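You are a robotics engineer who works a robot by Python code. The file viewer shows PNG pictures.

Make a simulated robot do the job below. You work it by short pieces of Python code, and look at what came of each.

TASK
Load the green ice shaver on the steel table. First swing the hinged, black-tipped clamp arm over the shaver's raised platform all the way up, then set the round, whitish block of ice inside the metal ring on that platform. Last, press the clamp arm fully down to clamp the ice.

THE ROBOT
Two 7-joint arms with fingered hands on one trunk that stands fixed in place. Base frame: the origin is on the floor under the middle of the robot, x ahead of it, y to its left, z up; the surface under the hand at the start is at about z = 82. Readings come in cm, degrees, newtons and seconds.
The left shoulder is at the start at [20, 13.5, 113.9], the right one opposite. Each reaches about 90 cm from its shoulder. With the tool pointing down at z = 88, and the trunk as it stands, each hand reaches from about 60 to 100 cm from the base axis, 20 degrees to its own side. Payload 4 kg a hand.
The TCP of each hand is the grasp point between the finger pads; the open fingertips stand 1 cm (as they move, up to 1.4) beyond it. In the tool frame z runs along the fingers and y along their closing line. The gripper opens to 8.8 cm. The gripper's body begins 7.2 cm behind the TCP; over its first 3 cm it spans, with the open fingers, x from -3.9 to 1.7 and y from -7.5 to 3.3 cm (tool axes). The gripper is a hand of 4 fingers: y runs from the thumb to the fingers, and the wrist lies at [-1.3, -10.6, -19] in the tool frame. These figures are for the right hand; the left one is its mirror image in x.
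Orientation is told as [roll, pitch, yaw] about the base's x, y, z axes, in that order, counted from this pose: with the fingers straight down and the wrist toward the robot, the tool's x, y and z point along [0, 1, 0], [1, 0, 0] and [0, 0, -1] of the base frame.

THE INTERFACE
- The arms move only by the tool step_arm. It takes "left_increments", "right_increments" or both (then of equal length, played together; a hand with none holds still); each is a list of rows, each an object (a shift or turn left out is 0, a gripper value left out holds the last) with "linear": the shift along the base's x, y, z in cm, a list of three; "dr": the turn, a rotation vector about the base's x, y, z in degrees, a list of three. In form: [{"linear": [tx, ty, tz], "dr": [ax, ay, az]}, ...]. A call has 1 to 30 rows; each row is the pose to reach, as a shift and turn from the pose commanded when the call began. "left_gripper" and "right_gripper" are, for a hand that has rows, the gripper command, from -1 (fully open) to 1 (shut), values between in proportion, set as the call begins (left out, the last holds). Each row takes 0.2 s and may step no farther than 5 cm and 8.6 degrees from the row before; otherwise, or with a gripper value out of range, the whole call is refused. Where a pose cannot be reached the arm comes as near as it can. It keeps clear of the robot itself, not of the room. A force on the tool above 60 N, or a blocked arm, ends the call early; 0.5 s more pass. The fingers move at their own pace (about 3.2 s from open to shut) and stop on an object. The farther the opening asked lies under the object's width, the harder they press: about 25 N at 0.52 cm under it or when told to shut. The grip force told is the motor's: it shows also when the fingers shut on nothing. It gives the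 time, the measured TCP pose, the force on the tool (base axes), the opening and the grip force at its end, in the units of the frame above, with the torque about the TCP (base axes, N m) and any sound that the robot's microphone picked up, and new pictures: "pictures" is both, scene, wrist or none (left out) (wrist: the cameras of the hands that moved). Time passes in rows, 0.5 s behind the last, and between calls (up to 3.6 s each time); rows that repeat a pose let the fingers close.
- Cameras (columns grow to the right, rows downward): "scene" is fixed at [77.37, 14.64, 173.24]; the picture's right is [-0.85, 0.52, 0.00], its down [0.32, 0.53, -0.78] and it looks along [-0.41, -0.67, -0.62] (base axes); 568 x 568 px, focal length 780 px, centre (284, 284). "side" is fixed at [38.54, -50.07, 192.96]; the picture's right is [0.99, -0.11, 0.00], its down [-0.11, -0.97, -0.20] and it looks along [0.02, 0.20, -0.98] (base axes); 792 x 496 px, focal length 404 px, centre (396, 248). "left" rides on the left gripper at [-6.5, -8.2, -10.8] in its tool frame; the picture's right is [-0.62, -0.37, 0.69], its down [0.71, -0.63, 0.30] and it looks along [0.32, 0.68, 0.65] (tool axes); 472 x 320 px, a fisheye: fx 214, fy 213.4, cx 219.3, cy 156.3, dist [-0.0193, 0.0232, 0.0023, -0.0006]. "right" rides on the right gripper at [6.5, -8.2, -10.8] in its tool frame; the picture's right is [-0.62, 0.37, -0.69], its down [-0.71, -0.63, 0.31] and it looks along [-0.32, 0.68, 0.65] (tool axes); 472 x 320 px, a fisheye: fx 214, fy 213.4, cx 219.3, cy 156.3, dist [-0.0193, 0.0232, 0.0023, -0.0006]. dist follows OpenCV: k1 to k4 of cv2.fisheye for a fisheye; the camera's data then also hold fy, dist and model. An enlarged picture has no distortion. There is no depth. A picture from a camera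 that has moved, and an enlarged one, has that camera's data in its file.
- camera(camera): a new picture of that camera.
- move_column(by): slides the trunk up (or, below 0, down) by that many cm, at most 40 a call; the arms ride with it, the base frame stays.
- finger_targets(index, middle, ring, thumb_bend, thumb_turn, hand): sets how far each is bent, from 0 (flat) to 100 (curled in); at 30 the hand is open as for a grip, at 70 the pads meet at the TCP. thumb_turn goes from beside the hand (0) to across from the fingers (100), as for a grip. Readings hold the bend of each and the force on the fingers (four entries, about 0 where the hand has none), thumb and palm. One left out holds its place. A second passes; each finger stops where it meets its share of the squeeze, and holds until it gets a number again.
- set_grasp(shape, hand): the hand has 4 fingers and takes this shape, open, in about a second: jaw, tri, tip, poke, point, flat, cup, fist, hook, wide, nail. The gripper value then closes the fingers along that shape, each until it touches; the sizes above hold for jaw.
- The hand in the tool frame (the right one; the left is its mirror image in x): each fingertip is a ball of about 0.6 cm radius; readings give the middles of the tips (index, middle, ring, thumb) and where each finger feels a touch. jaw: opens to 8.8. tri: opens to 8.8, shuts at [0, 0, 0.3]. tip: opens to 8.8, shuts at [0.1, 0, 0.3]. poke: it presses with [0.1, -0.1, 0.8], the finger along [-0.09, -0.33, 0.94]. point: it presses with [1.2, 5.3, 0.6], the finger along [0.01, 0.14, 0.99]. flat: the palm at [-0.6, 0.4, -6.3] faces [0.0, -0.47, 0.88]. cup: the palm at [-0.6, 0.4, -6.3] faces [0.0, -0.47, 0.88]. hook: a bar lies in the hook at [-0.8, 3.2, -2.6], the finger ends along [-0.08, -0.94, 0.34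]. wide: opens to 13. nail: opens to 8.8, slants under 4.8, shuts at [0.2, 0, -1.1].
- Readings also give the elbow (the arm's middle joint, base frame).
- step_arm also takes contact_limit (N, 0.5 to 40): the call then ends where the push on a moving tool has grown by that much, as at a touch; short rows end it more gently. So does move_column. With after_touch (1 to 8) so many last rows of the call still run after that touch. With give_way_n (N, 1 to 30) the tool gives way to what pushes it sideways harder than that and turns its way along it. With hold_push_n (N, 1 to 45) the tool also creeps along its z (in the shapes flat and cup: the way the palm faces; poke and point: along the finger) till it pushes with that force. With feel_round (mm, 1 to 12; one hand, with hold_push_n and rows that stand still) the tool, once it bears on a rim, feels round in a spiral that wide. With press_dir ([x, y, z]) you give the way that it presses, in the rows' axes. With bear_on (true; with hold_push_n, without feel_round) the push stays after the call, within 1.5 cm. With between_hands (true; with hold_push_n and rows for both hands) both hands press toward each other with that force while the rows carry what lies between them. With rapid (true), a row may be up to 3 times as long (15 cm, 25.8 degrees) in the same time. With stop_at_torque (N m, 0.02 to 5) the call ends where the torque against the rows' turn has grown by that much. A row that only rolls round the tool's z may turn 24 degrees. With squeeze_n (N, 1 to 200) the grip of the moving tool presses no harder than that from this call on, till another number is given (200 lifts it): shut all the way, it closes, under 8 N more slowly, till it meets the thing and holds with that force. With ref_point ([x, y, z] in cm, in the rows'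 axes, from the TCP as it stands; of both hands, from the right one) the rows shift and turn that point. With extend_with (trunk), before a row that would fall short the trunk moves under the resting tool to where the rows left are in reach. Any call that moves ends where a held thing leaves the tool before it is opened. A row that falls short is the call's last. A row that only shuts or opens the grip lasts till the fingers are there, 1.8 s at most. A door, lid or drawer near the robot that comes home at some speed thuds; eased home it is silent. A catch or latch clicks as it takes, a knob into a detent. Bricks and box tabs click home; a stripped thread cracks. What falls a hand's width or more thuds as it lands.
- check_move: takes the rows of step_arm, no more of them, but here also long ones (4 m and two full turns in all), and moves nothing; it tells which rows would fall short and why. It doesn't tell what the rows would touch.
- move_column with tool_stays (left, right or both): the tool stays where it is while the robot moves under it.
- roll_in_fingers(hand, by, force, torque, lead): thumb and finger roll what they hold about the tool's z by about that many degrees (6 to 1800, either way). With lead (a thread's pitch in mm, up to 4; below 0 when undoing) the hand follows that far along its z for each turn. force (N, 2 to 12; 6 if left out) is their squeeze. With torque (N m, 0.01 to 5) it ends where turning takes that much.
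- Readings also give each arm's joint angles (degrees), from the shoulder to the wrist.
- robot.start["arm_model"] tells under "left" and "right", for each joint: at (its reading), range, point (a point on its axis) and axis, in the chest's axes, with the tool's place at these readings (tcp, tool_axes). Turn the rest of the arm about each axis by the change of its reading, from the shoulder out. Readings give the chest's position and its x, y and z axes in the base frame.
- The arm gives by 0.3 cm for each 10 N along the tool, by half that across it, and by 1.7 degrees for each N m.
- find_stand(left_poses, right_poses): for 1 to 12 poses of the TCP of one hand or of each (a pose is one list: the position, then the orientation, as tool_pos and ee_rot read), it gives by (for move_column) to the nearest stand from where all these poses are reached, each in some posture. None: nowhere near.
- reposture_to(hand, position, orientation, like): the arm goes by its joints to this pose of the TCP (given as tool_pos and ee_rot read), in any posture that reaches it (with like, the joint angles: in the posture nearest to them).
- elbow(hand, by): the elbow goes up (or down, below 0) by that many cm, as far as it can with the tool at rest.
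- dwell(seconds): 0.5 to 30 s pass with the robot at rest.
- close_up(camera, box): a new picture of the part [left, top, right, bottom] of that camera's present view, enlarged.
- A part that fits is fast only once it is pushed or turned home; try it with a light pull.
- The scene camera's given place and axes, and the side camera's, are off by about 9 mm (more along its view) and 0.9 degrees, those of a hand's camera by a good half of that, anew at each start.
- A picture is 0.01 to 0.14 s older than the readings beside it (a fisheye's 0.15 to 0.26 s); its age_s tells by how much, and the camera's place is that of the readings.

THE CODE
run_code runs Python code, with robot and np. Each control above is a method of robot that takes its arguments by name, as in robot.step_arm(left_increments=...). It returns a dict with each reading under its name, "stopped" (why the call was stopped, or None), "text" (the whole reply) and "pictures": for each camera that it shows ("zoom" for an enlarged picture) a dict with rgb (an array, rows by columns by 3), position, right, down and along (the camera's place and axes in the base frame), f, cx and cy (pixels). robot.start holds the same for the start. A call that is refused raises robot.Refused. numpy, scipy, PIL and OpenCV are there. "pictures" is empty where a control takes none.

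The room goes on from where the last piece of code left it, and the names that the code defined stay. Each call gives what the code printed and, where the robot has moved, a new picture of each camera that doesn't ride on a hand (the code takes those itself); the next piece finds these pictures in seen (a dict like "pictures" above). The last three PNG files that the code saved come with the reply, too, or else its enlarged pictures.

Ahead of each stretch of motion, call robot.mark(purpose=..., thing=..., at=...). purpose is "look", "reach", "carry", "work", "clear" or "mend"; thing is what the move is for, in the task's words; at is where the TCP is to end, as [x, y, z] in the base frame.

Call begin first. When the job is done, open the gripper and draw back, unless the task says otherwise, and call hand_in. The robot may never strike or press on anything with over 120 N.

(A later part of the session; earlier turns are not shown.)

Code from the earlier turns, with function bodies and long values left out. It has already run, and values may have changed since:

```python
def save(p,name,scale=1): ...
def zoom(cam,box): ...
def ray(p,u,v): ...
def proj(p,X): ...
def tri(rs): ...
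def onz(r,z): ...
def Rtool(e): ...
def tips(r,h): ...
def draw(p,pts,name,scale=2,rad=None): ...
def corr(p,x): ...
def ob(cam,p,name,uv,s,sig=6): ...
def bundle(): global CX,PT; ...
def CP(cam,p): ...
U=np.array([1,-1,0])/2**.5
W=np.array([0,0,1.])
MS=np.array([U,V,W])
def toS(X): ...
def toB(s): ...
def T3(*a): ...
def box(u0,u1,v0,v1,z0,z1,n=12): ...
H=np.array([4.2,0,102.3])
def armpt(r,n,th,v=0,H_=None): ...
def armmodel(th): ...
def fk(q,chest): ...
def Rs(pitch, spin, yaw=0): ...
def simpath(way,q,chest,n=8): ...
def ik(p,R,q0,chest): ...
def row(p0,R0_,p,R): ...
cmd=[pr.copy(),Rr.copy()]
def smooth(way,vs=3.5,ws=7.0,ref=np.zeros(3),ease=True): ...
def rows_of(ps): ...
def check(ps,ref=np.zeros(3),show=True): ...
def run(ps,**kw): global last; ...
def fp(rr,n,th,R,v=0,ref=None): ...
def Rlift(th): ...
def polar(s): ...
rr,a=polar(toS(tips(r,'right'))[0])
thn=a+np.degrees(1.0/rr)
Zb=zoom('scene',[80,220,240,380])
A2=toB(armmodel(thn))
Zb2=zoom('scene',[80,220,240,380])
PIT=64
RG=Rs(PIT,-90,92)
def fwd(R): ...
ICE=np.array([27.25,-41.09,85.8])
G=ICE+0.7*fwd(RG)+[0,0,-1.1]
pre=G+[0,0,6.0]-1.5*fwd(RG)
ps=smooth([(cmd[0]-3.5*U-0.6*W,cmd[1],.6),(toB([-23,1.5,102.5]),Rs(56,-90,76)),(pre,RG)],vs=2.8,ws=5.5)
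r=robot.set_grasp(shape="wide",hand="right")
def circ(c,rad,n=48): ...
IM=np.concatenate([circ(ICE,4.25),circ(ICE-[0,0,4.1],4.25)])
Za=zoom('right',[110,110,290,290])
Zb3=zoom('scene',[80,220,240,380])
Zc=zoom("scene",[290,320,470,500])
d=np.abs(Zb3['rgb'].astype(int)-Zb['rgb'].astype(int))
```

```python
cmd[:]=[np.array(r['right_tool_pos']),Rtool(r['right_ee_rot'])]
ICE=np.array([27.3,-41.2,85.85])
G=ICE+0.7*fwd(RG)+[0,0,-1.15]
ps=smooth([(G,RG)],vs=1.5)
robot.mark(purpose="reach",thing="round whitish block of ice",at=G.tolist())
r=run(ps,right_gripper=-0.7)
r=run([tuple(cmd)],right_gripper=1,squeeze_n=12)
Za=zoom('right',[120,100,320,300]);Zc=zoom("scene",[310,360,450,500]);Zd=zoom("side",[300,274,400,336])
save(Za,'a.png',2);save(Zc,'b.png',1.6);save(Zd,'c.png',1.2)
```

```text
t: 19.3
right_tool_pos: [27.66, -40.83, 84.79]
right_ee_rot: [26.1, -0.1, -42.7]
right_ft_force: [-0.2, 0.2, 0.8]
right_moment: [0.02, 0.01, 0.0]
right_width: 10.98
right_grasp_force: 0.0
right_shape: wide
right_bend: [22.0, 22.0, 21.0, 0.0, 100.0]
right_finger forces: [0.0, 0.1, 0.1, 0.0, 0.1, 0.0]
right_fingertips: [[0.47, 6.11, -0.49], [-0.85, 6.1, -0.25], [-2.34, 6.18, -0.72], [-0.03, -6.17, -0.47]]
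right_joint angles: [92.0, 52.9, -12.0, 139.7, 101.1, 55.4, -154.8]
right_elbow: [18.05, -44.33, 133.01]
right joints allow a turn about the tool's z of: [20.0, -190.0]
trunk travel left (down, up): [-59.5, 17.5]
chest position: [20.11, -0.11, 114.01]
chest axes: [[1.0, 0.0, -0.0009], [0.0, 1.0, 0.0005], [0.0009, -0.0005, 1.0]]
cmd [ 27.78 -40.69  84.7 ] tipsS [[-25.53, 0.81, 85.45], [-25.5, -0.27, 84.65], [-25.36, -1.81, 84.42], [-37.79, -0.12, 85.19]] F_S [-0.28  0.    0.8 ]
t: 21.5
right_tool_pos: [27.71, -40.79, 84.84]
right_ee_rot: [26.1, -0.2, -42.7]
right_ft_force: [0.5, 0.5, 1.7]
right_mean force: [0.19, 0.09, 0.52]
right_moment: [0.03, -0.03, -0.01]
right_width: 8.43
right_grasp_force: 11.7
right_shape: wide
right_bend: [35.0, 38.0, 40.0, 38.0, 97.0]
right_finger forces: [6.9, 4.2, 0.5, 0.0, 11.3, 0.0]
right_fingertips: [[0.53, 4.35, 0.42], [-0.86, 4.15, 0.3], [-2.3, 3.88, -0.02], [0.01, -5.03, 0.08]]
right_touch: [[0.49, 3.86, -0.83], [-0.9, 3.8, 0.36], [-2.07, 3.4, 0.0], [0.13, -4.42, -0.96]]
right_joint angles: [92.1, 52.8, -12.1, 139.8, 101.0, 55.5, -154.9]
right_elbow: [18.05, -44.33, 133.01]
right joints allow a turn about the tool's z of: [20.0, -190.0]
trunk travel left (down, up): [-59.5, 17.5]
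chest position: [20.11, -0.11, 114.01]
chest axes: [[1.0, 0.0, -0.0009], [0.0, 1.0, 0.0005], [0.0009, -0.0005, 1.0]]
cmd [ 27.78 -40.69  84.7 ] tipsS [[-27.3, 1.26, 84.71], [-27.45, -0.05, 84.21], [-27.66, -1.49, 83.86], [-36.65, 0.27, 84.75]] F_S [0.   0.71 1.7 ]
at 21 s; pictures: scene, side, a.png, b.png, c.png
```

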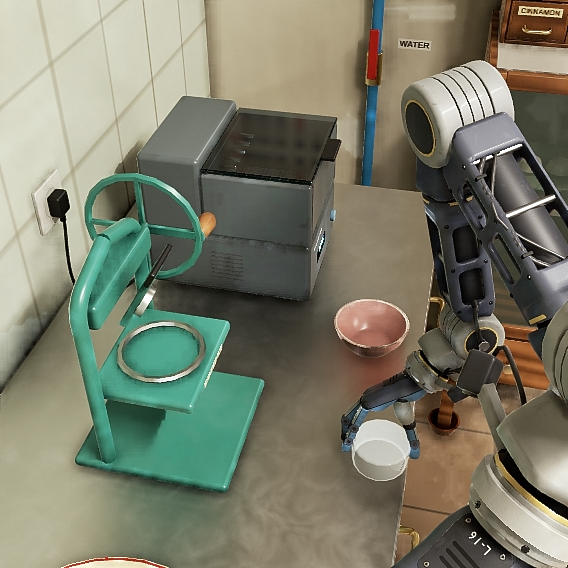

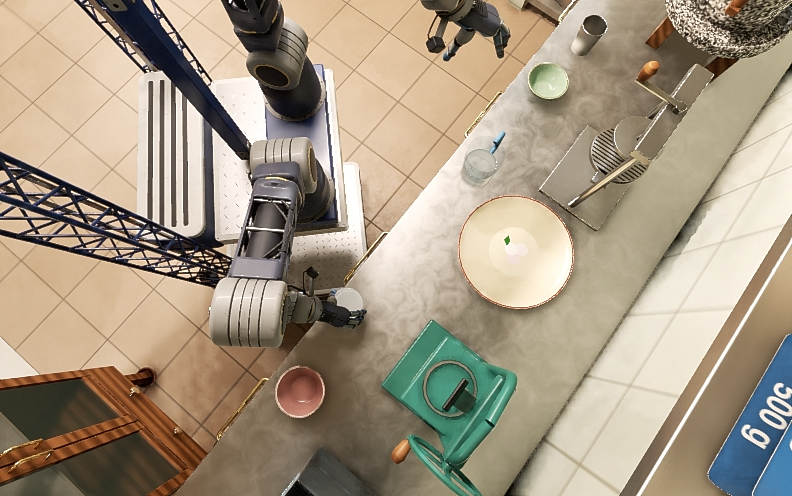

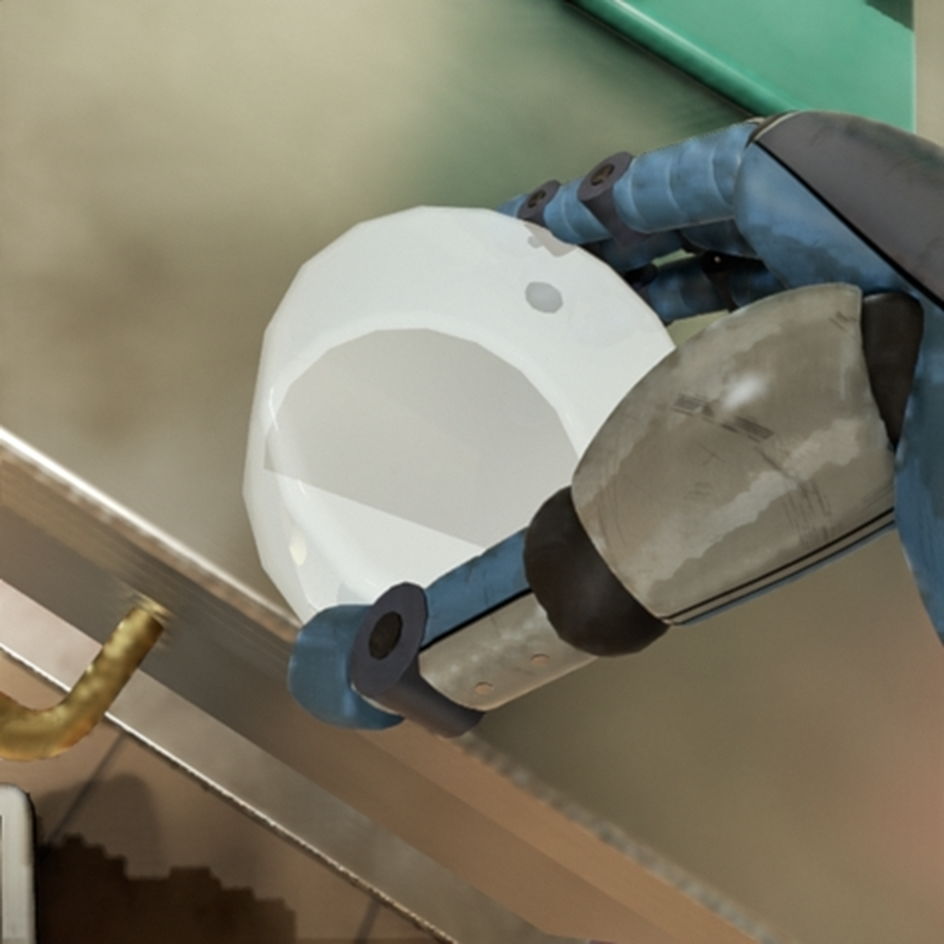

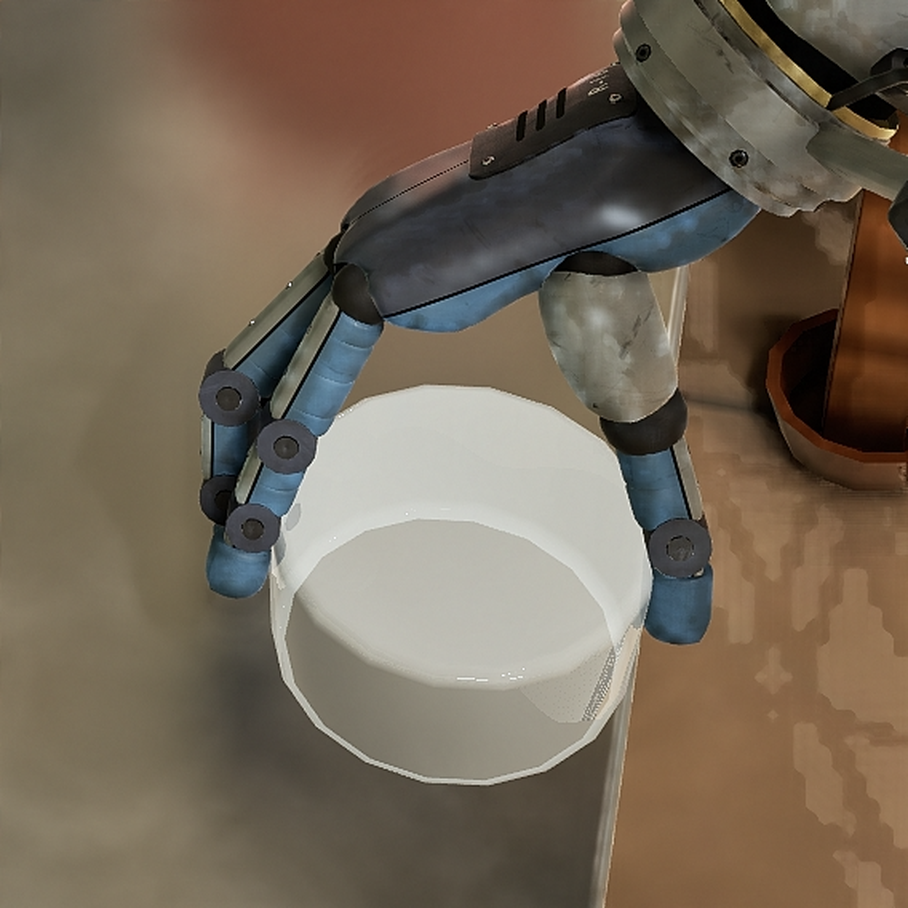

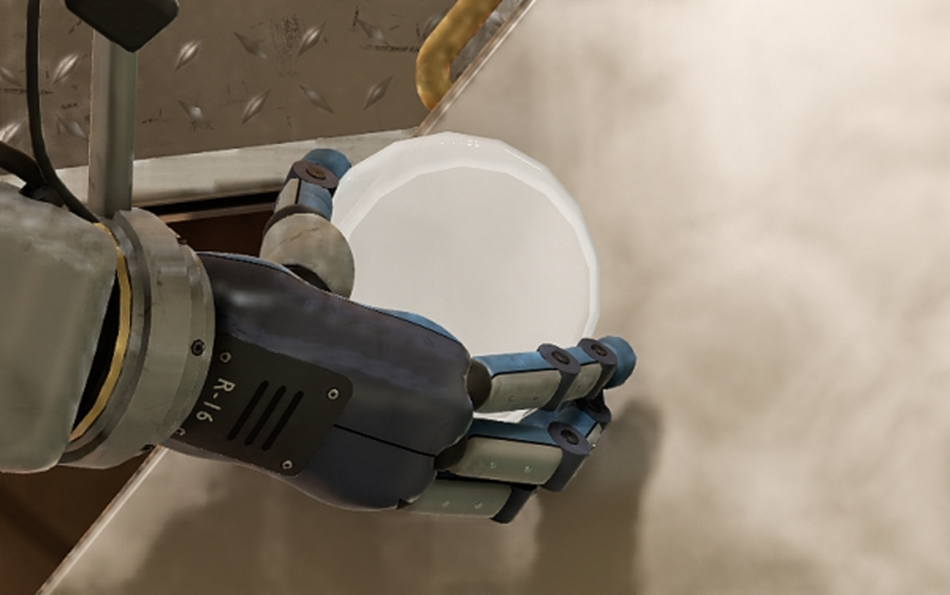

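```python
pm=np.array(r['right_tool_pos']);Rm=Rtool(r['right_ee_rot'])
IB=Rm.T@(np.array([27.0,-40.75,82.0])-pm); IUP=Rm.T@W; print(IB,IUP)
Zg=Za
RP=Rs(PIT,-90,35)
robot.mark(purpose="carry",thing="round whitish block of ice",at=(toB([0,0,96.4])-RP@IB).tolist())
ps=smooth([(cmd[0]+1.0*W+0.1*U,RG),(cmd[0]+3.0*W+1.2*U,Rs(PIT,-90,89))],vs=1.2)
r=run(ps)
Za=zoom('right',[120,100,320,300]);Zc=zoom("scene",[300,345,440,485])
save({'rgb':np.concatenate([Zg['rgb'],Za['rgb']],axis=1)},'a.png',1.4);save(Zc,'b.png',1.6)
```

```text
[-1.65 -0.56  2.35] [ 0.44  0.   -0.9 ]
t: 23.0
right_tool_pos: [28.66, -41.69, 87.76]
right_ee_rot: [26.1, 0.1, -45.7]
right_ft_force: [0.3, -0.2, -2.1]
right_moment: [-0.05, 0.02, 0.01]
right_width: 7.49
right_grasp_force: 12.0
right_shape: wide
right_bend: [35.0, 37.0, 41.0, 36.0, 98.0]
right_finger forces: [7.5, 5.1, 1.5, 0.1, 14.1, 0.0]
right_fingertips: [[0.53, 4.35, 0.42], [-0.94, 4.2, 0.42], [-2.3, 3.88, -0.02], [0.01, -5.03, 0.08]]
right_touch: [[0.46, 3.95, -0.6], [-0.96, 3.8, 0.26], [-2.17, 3.44, 0.06], [-0.04, -4.47, -0.93]]
right_joint angles: [91.2, 46.3, -11.2, 142.2, 101.8, 53.4, -149.6]
right_elbow: [18.66, -42.32, 136.4]
right joints allow a turn about the tool's z of: [10.0, -200.0]
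trunk travel left (down, up): [-59.5, 17.5]
chest position: [20.09, -0.07, 113.75]
chest axes: [[1.0, 0.0, -0.0009], [0.0, 1.0, 0.0005], [0.0009, -0.0005, 1.0]]
cmd [ 28.63 -41.54  87.7 ] tipsS [[-25.96, 1.07, 87.61], [-26.12, -0.25, 86.96], [-26.46, -1.66, 86.76], [-35.34, 0.57, 87.7]] F_S [ 0.35  0.07 -2.1 ]
at 23 s; pictures: scene, side, a.png, b.png
```

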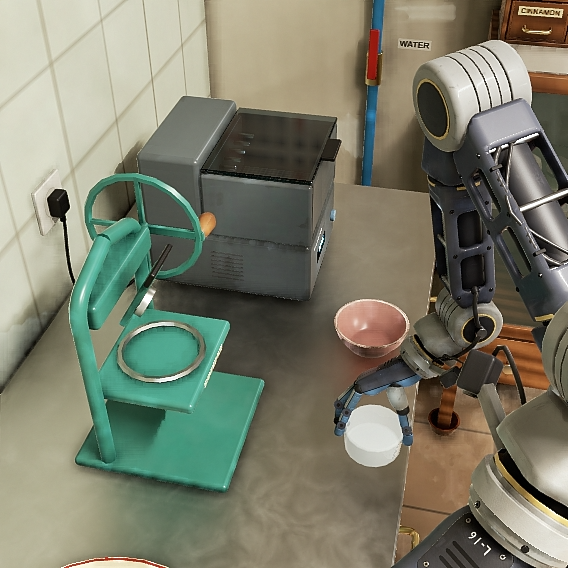

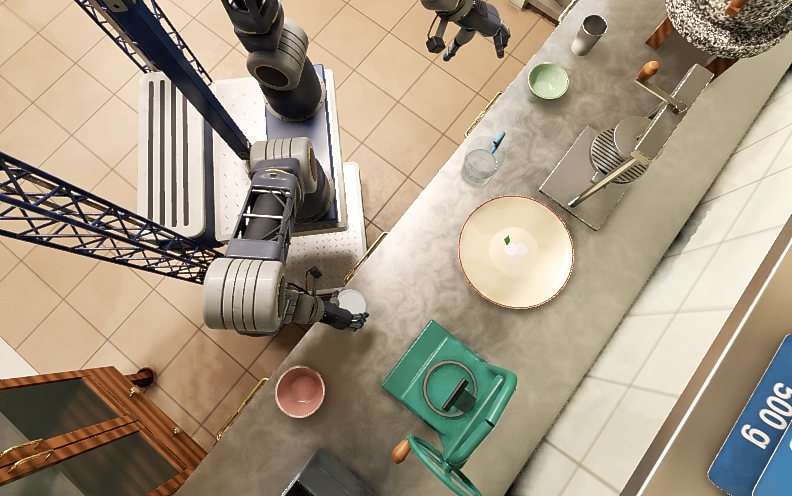

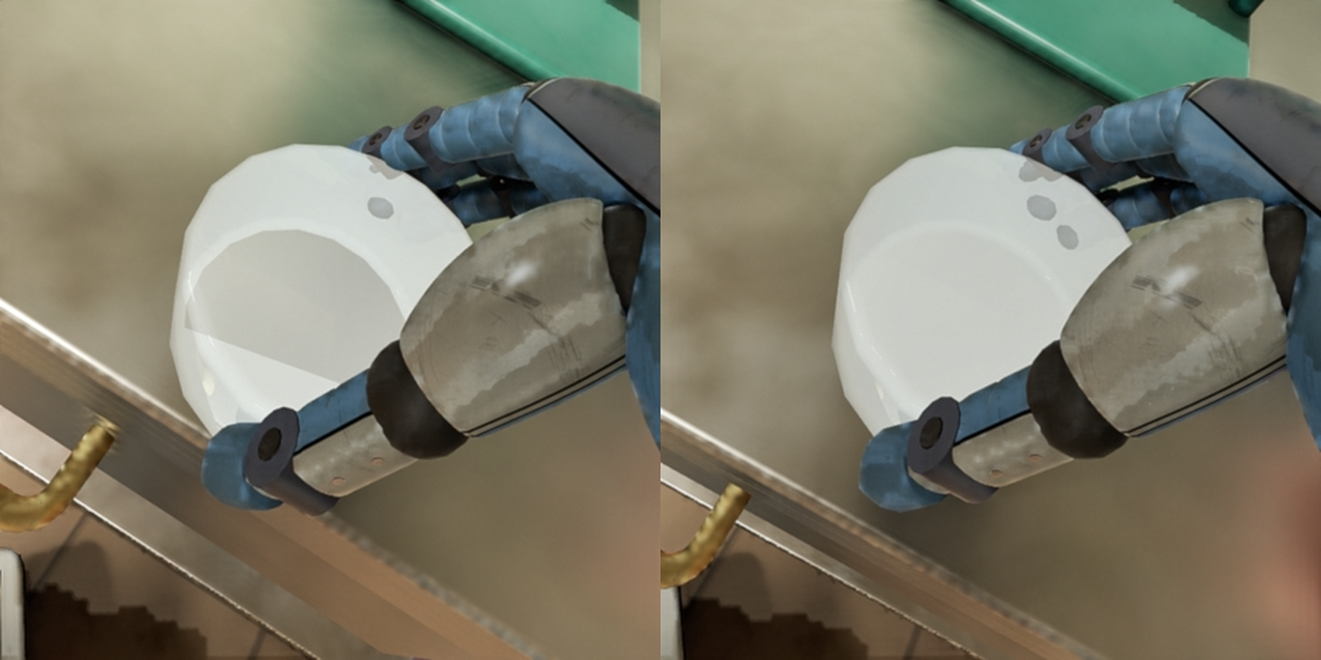

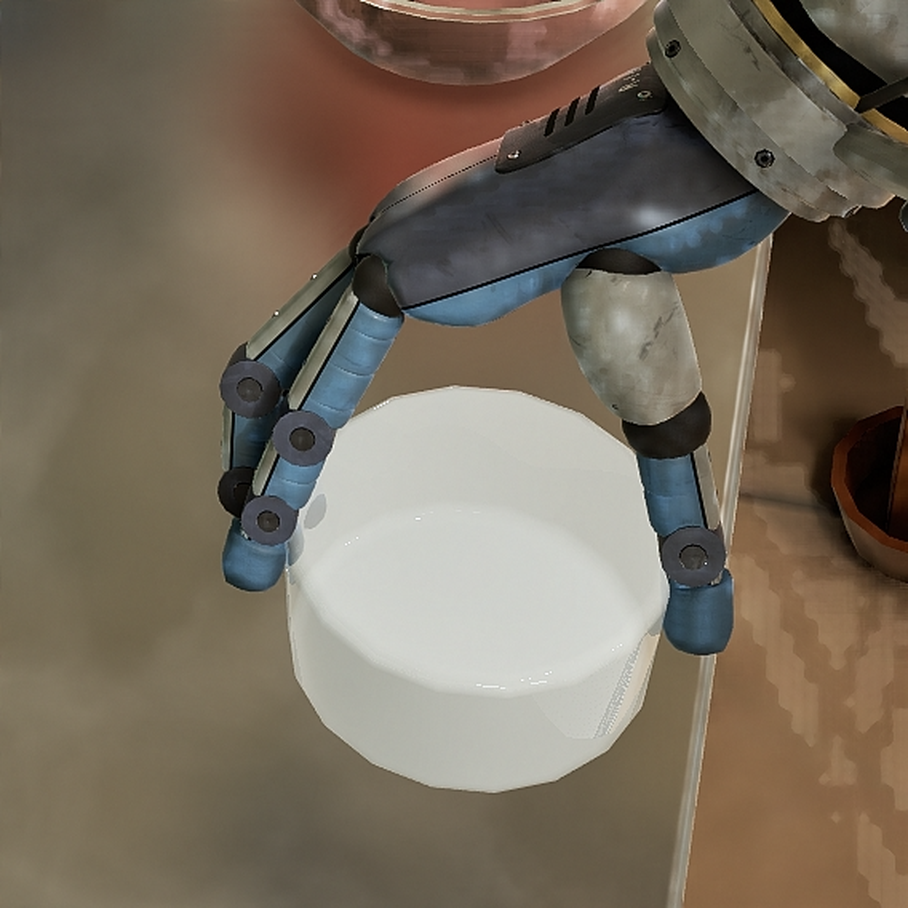

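```python
ps=smooth([(toB([-22.5,0,94.0]),Rs(PIT,-90,74)),(toB([-14.5,0,99.0]),Rs(PIT,-90,56)),(toB([-3.5,0,98.4]),RP,.8)],vs=2.5,ws=5,ref=IB)
check(ps,IB)
c=robot.check_move(right_increments=rows_of(ps))
if 'every row is in reach' in c['text']:
    r=run(ps,pictures='wrist')
    pm=np.array(r['right_tool_pos']);Rm=Rtool(r['right_ee_rot']);ib=pm+Rm@IB;print(toS(ib))
    IM=np.concatenate([circ(ib,4.2),circ(ib+[0,0,3.9],4.2),circ(toB([0,0,97.1]),5.75,90)])
    Za=zoom('right',[110,70,330,290]);Zc=zoom("scene",[100,260,240,400]);Zd=zoom("side",[400,345,520,425])
    draw(CP('right',Za),IM,'a.png',2);draw(CP('scene',Zc),IM,'b.png',2);draw(CP('side',Zd),IM,'c.png',1.6)
```

```text
17 rows; max step 2.61 4.84
[[-30.5, 0.1, 85.6], [-29.4, 0.1, 87.0], [-27.9, 0.0, 88.8], [-26.3, 0.0, 90.5], [-24.6, 0.0, 92.2], [-22.9, 0.0, 93.7], [-21.0, -0.0, 95.2], [-19.0, -0.0, 96.9], [-17.0, -0.0, 98.2], [-15.0, -0.0, 99.0], [-13.0, 0.0, 99.0], [-11.1, 0.0, 99.0], [-9.2, 0.0, 98.9], [-7.4, 0.0, 98.8], [-5.5, 0.0, 98.7], [-4.1, -0.0, 98.5], [-3.5, -0.0, 98.4]]
every row is in reach
right fingertips at the last pose, as now bent (base frame): [[47.5, -66.2, 101.1], [46.3, -65.7, 100.5], [45.0, -65.2, 100.3], [48.6, -56.8, 101.2]]
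t: 26.8
right_tool_pos: [47.61, -61.72, 101.32]
right_ee_rot: [26.0, 0.0, -99.6]
right_ft_force: [-0.6, -0.6, -2.0]
right_moment: [0.01, -0.01, 0.04]
right_width: 7.62
right_grasp_force: 11.6
right_shape: wide
right_bend: [34.0, 37.0, 40.0, 36.0, 98.0]
right_finger forces: [6.8, 5.3, 1.3, 0.0, 13.1, 0.0]
right_fingertips: [[0.48, 4.46, 0.39], [-0.94, 4.2, 0.42], [-2.3, 3.88, -0.02], [0.01, -5.03, 0.08]]
right_touch: [[0.51, 3.85, -0.6], [-0.87, 3.72, 0.36], [-2.16, 3.55, 0.04], [0.03, -4.48, -0.89]]
right_joint angles: [39.6, 33.0, -26.6, 118.0, 156.4, 13.3, -103.0]
right_elbow: [36.34, -29.22, 142.37]
right joints allow a turn about the tool's z of: [310.0, -250.0]
trunk travel left (down, up): [-59.5, 17.5]
chest position: [20.12, -0.06, 113.76]
chest axes: [[1.0, 0.0, -0.0012], [0.0, 1.0, 0.0004], [0.0012, -0.0004, 1.0]]
cmd [ 47.65 -61.6  101.24] tipsS [[0.32, -3.59, 101.18], [-0.86, -4.11, 100.53], [-2.2, -4.67, 100.33], [-5.63, 3.82, 101.25]] F_S [-0.   -0.85 -2.  ]
[-3.45 -0.11 98.48]
at 27 s; pictures: scene, side, a.png, b.png, c.png
```

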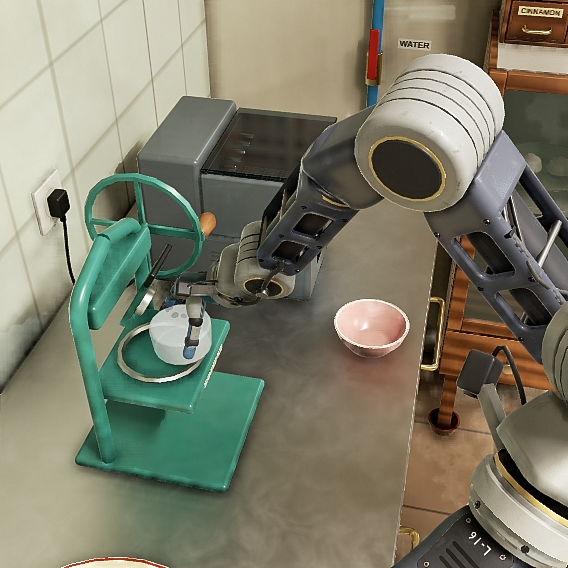

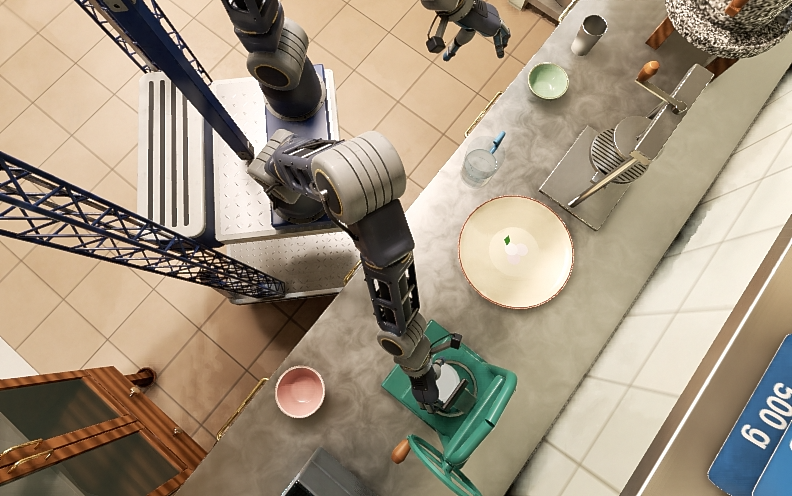

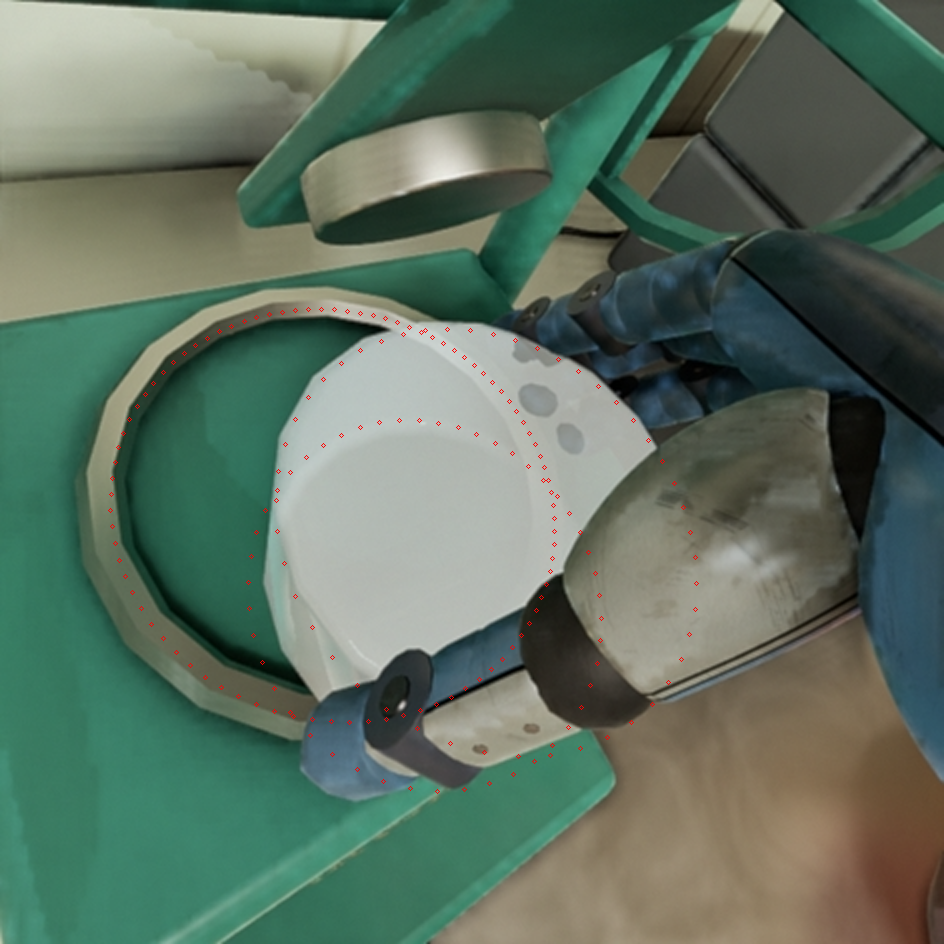

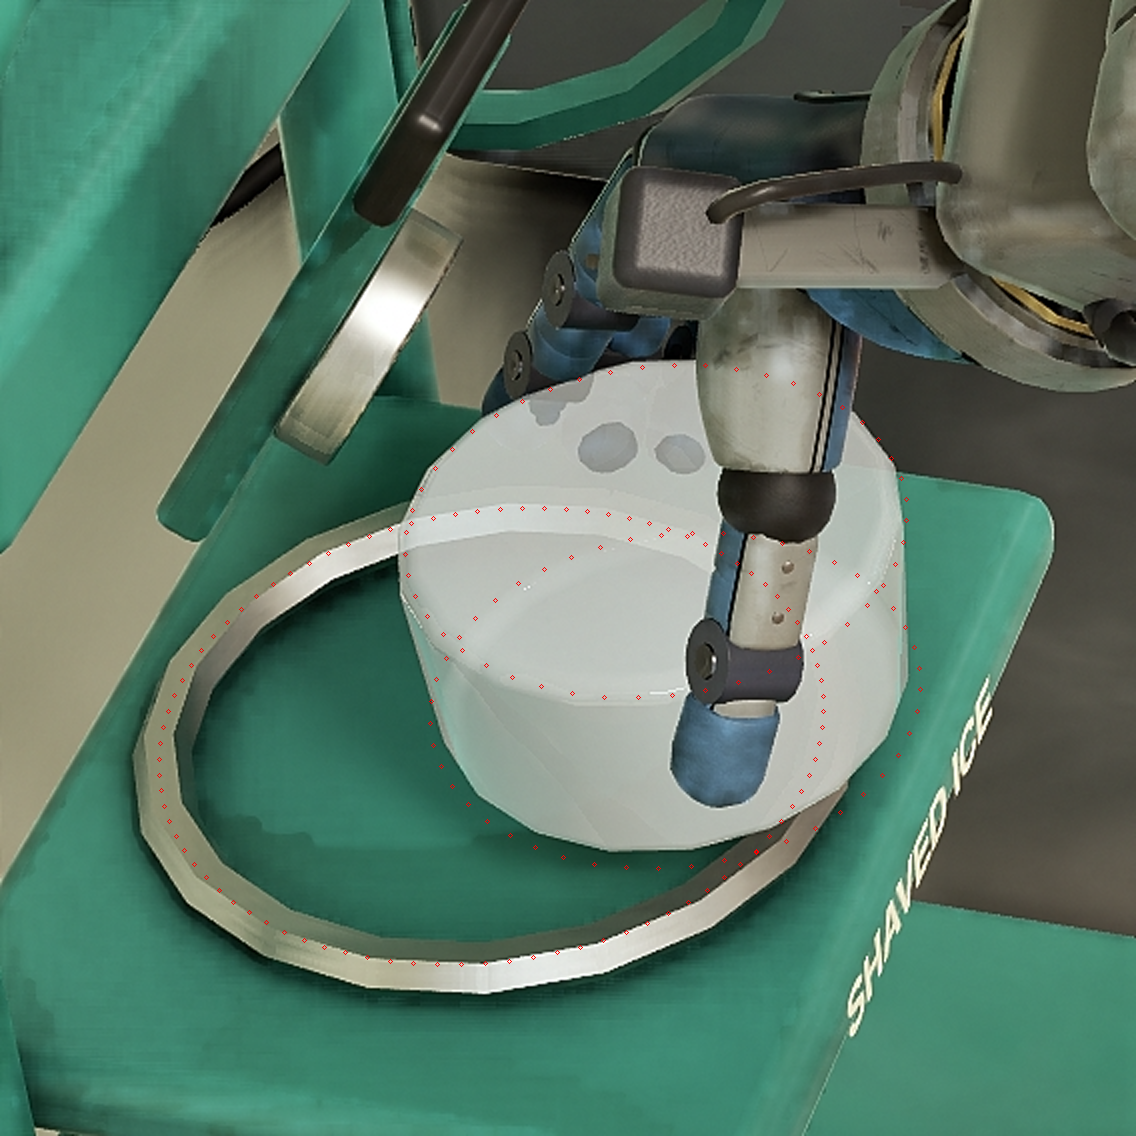

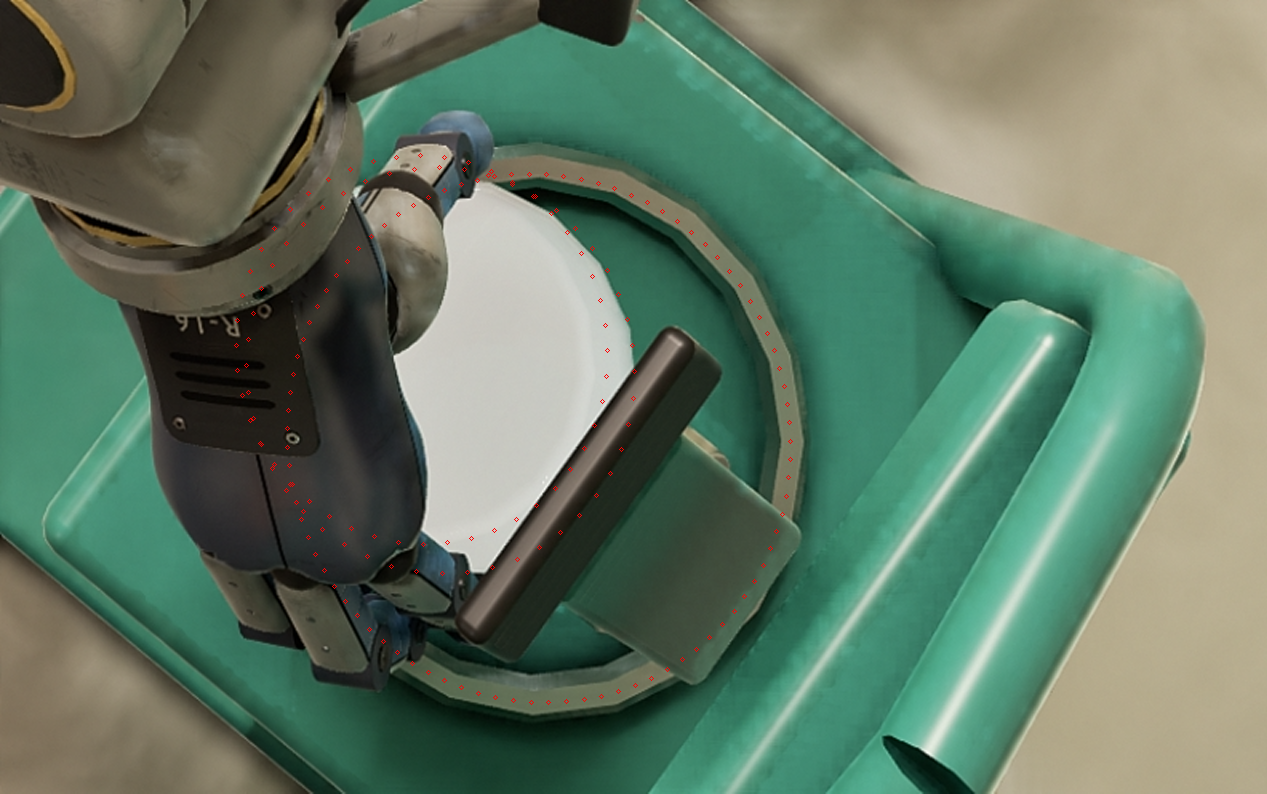

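```python
RP2=Rs(PIT,-90,30)
ps=smooth([(toB([-1.6,0.1,97.8]),Rs(PIT,-90,32)),(toB([-0.3,0.1,97.25]),RP2),(toB([-0.15,0.1,96.6]),RP2,.6),(toB([-0.15,0.1,95.7]),RP2,.4)],vs=0.48,ref=IB,ease=False)
robot.mark(purpose="carry",thing="round whitish block of ice",at=(toB([-0.15,0.1,96.4])-RP2@IB).tolist())
r=run(ps,contact_limit=3.5,pictures='wrist')
pm=np.array(r['right_tool_pos']);Rm=Rtool(r['right_ee_rot']);ib=pm+Rm@IB;print(toS(ib))
IM=np.concatenate([circ(ib,4.2),circ(ib+[0,0,3.9],4.2)])
Za=zoom('right',[110,70,330,290]);Zc=zoom("scene",[100,260,240,400]);Zd=zoom("side",[400,345,520,425])
draw(CP('right',Za),IM,'a.png',2);draw(CP('scene',Zc),IM,'b.png',2);draw(CP('side',Zd),IM,'c.png',1.6)
```

```text
t: 29.6
right_tool_pos: [50.01, -64.0, 99.75]
right_ee_rot: [26.0, 0.1, -104.7]
right_ft_force: [0.1, -0.4, -0.6]
right_moment: [-0.06, -0.04, -0.04]
right_width: 7.62
right_grasp_force: 12.2
right_shape: wide
right_bend: [34.0, 37.0, 40.0, 36.0, 98.0]
right_finger forces: [7.2, 5.4, 1.3, 0.0, 13.0, 0.0]
right_fingertips: [[0.48, 4.46, 0.39], [-0.94, 4.2, 0.42], [-2.3, 3.88, -0.02], [0.01, -5.03, 0.08]]
right_touch: [[0.46, 3.93, -0.64], [-0.9, 3.72, 0.24], [-2.31, 3.42, 0.06], [-0.03, -4.5, -0.9]]
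right_joint angles: [29.9, 41.6, -37.5, 111.3, 141.5, 11.8, -76.2]
right_elbow: [41.69, -28.72, 138.95]
right joints allow a turn about the tool's z of: [300.0, -160.0]
trunk travel left (down, up): [-59.5, 17.5]
chest position: [20.12, -0.06, 113.73]
chest axes: [[1.0, 0.0, -0.0013], [0.0, 1.0, 0.0004], [0.0013, -0.0004, 1.0]]
stopped in row 11 (right hand): the force on the tool changed by as much as was asked; the commanded pose now lies on the row's line, as far along as the tool got
cmd [ 50.01 -64.    99.75] tipsS [[3.33, -3.77, 99.6], [2.11, -4.18, 98.95], [0.72, -4.62, 98.75], [-1.94, 4.15, 99.69]] F_S [ 0.35 -0.21 -0.6 ]
[-0.12  0.04 96.91]
at 30 s; pictures: scene, side, a.png, b.png, c.png
```

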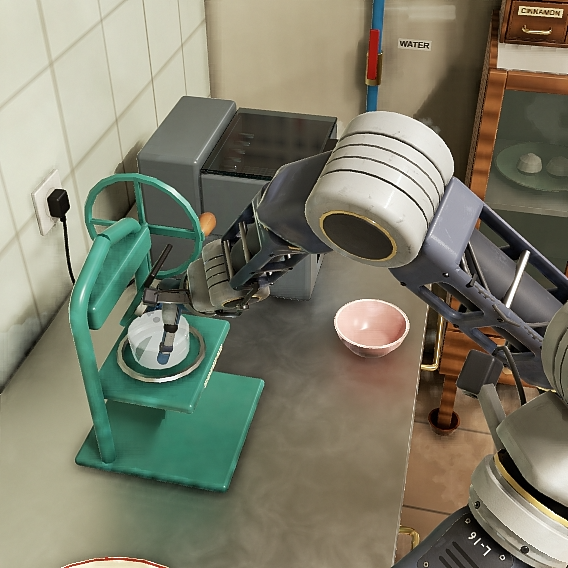

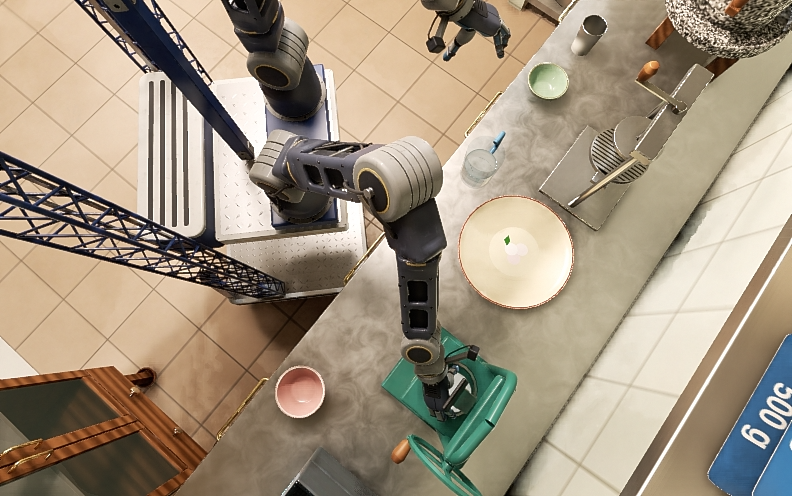

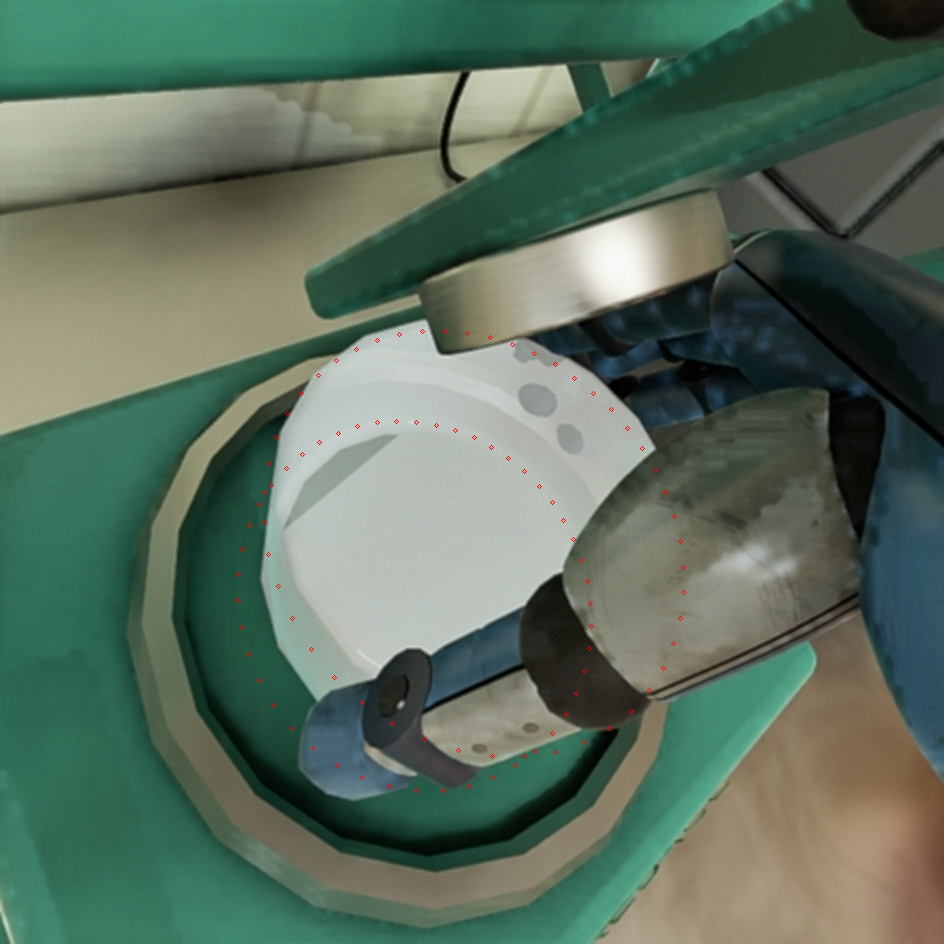

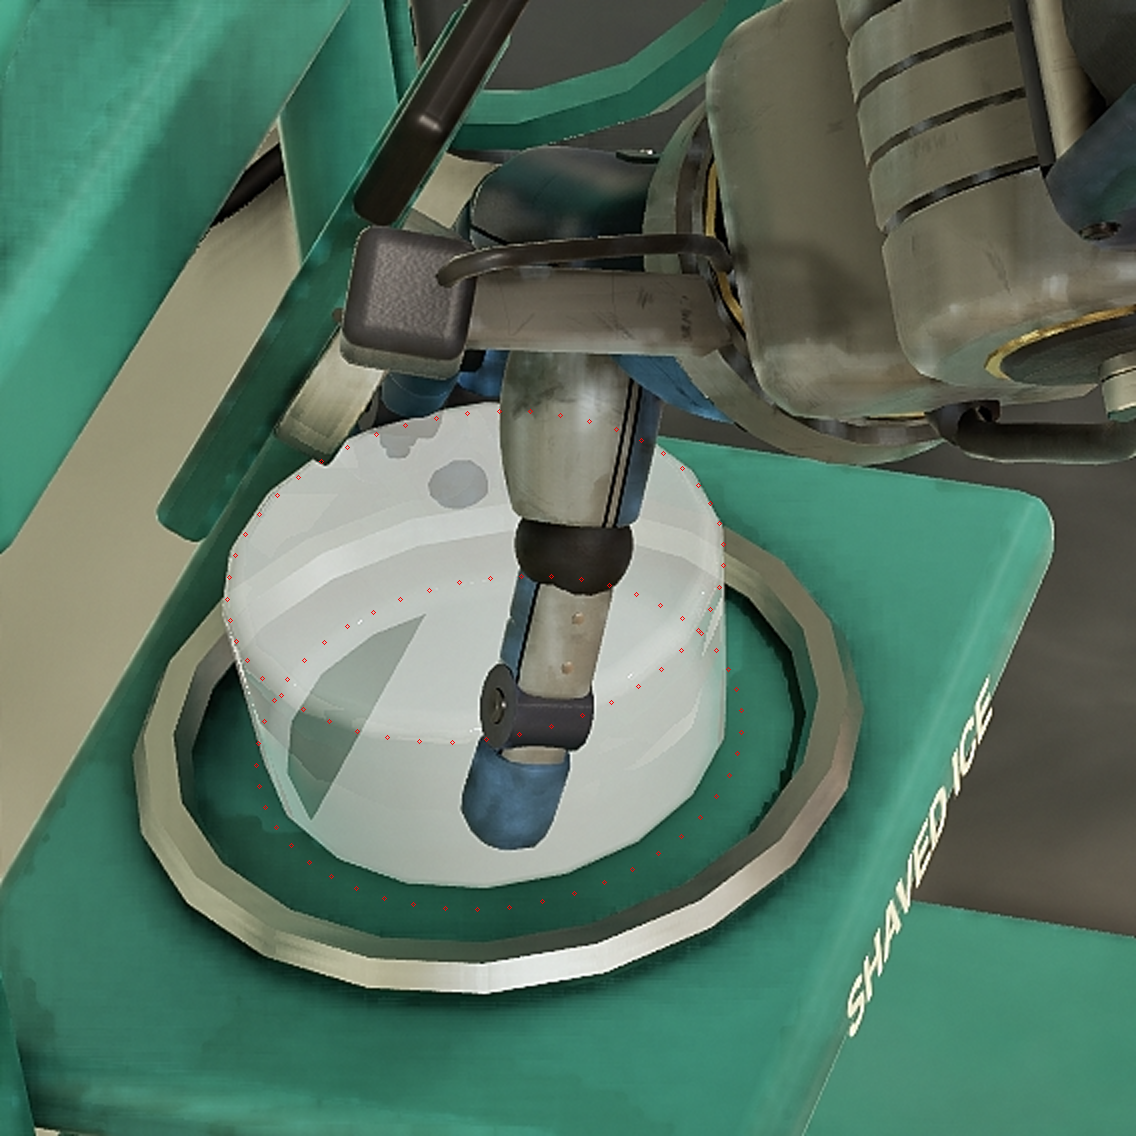

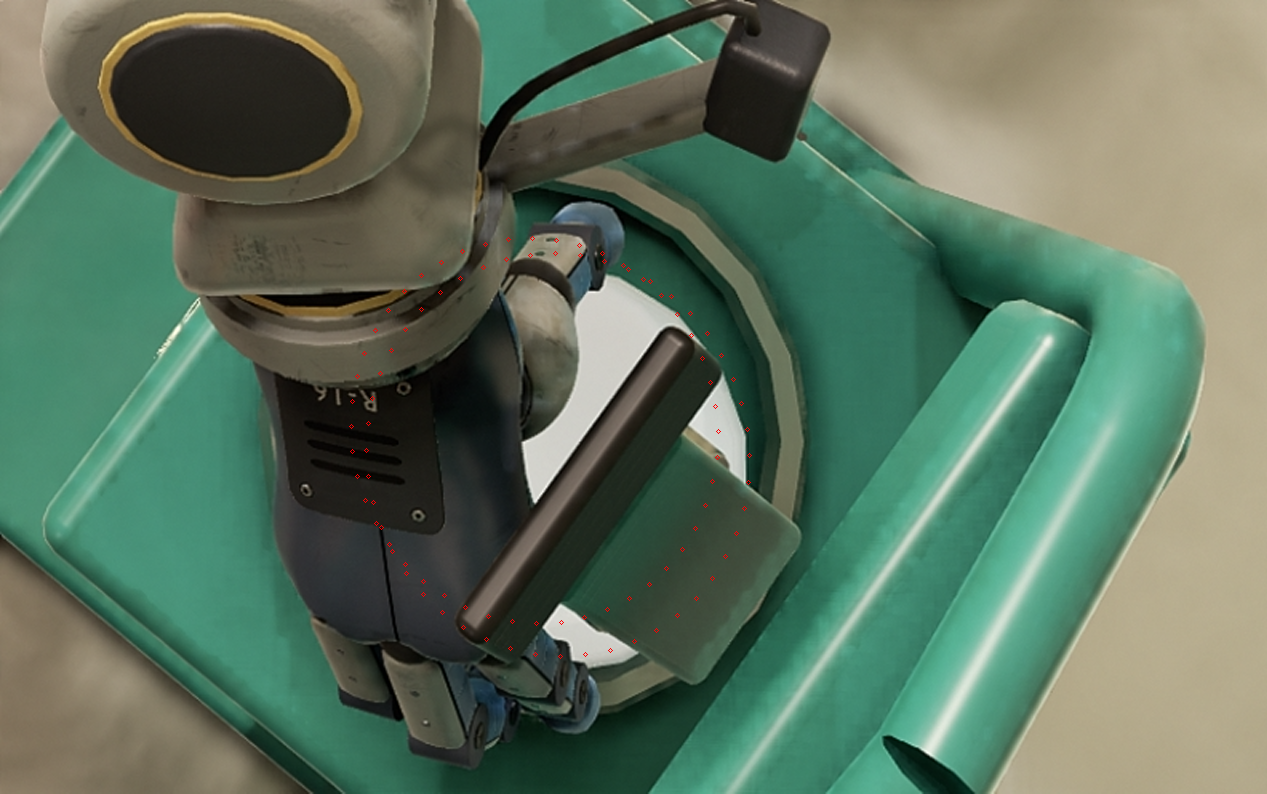

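```python
p0=cmd[0].copy()
ps=[tuple(cmd)]*4+smooth([(p0+np.array([-1.6,-0.4,2.4])@MS,cmd[1],.6),(toB([-9,-0.3,106]),Rs(68,-90,42))],vs=2.2,ws=5)
check(ps)
robot.mark(purpose="clear",thing="round whitish block of ice",at=ps[-1][0].tolist())
r=run(ps[:1],right_gripper=-0.66)
if r['right_width']>10.2 and max(r['right_finger forces'])<0.6:
    r=run(ps[4:],pictures='wrist')
Za=zoom('right',[110,70,330,290]);Zc=zoom("scene",[100,260,240,400]);Zd=zoom("side",[400,345,520,425])
save(Za,'a.png',2);save(Zc,'b.png',2);save(Zd,'c.png',1.6)
```

```text
13 rows; max step 2.14 3.5
[[0.6, -0.2, 99.8], [0.6, -0.2, 99.8], [0.6, -0.2, 99.8], [0.6, -0.2, 99.8], [0.4, -0.3, 100.1], [0.1, -0.4, 100.8], [-0.7, -0.6, 101.7], [-1.6, -0.7, 102.6], [-2.9, -0.7, 103.5], [-4.5, -0.7, 104.3], [-6.5, -0.5, 105.1], [-8.2, -0.4, 105.7], [-9.0, -0.3, 106.0]]
every row is in reach
right fingertips at the last pose, as now bent (base frame): [[43.6, -61.9, 105.8], [42.3, -61.5, 105.3], [40.9, -61.1, 105.1], [43.5, -52.4, 105.8]]
t: 31.1
right_tool_pos: [50.03, -63.99, 99.75]
right_ee_rot: [25.9, 0.1, -104.6]
right_ft_force: [-0.9, 0.4, -0.1]
right_mean force: [-0.03, 0.01, -0.17]
right_moment: [0.01, 0.01, -0.01]
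right_width: 10.86
right_grasp_force: 0.0
right_shape: wide
right_bend: [24.0, 23.0, 22.0, 0.0, 100.0]
right_finger forces: [0.0, 0.0, 0.1, 0.0, 0.0, 0.1]
right_fingertips: [[0.53, 5.94, -0.38], [-1.02, 6.02, -0.12], [-2.26, 6.05, -0.49], [-0.05, -6.02, -0.43]]
right_joint angles: [30.0, 41.5, -37.3, 111.3, 141.5, 11.7, -76.1]
right_elbow: [41.69, -28.72, 138.95]
right joints allow a turn about the tool's z of: [300.0, -160.0]
trunk travel left (down, up): [-59.5, 17.5]
chest position: [20.12, -0.06, 113.74]
chest axes: [[1.0, 0.0, -0.0012], [0.0, 1.0, 0.0004], [0.0012, -0.0004, 1.0]]
cmd [ 50.01 -64.    99.75] tipsS [[3.84, -5.16, 100.31], [2.78, -5.88, 99.4], [1.69, -6.55, 99.19], [-2.68, 4.88, 100.13]] F_S [-0.92 -0.35 -0.1 ]
t: 33.3
right_tool_pos: [43.27, -57.4, 105.85]
right_ee_rot: [22.1, -0.6, -93.0]
right_ft_force: [0.0, 0.0, -0.1]
right_moment: [0.03, 0.01, 0.01]
right_width: 10.83
right_grasp_force: 0.1
right_shape: wide
right_bend: [24.0, 23.0, 22.0, 0.0, 100.0]
right_finger forces: [0.0, 0.0, 0.1, 0.0, 0.0, 0.0]
right_fingertips: [[0.53, 5.94, -0.38], [-1.02, 6.02, -0.12], [-2.26, 6.05, -0.49], [-0.05, -6.02, -0.43]]
right_joint angles: [33.6, 21.6, -36.5, 126.7, 127.5, 12.9, -86.9]
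right_elbow: [32.34, -24.03, 146.48]
right joints allow a turn about the tool's z of: [230.0, -250.0]
trunk travel left (down, up): [-59.5, 17.5]
chest position: [20.11, -0.05, 113.75]
chest axes: [[1.0, 0.0, -0.0011], [0.0, 1.0, 0.0004], [0.0011, -0.0004, 1.0]]
cmd [ 43.19 -57.3  106.  ] tipsS [[-4.64, -4.5, 106.46], [-5.58, -5.46, 105.64], [-6.52, -6.34, 105.52], [-13.06, 4.02, 106.17]] F_S [ 0.   0.  -0.1]
at 33 s; pictures: scene, side, a.png, b.png, c.png
```

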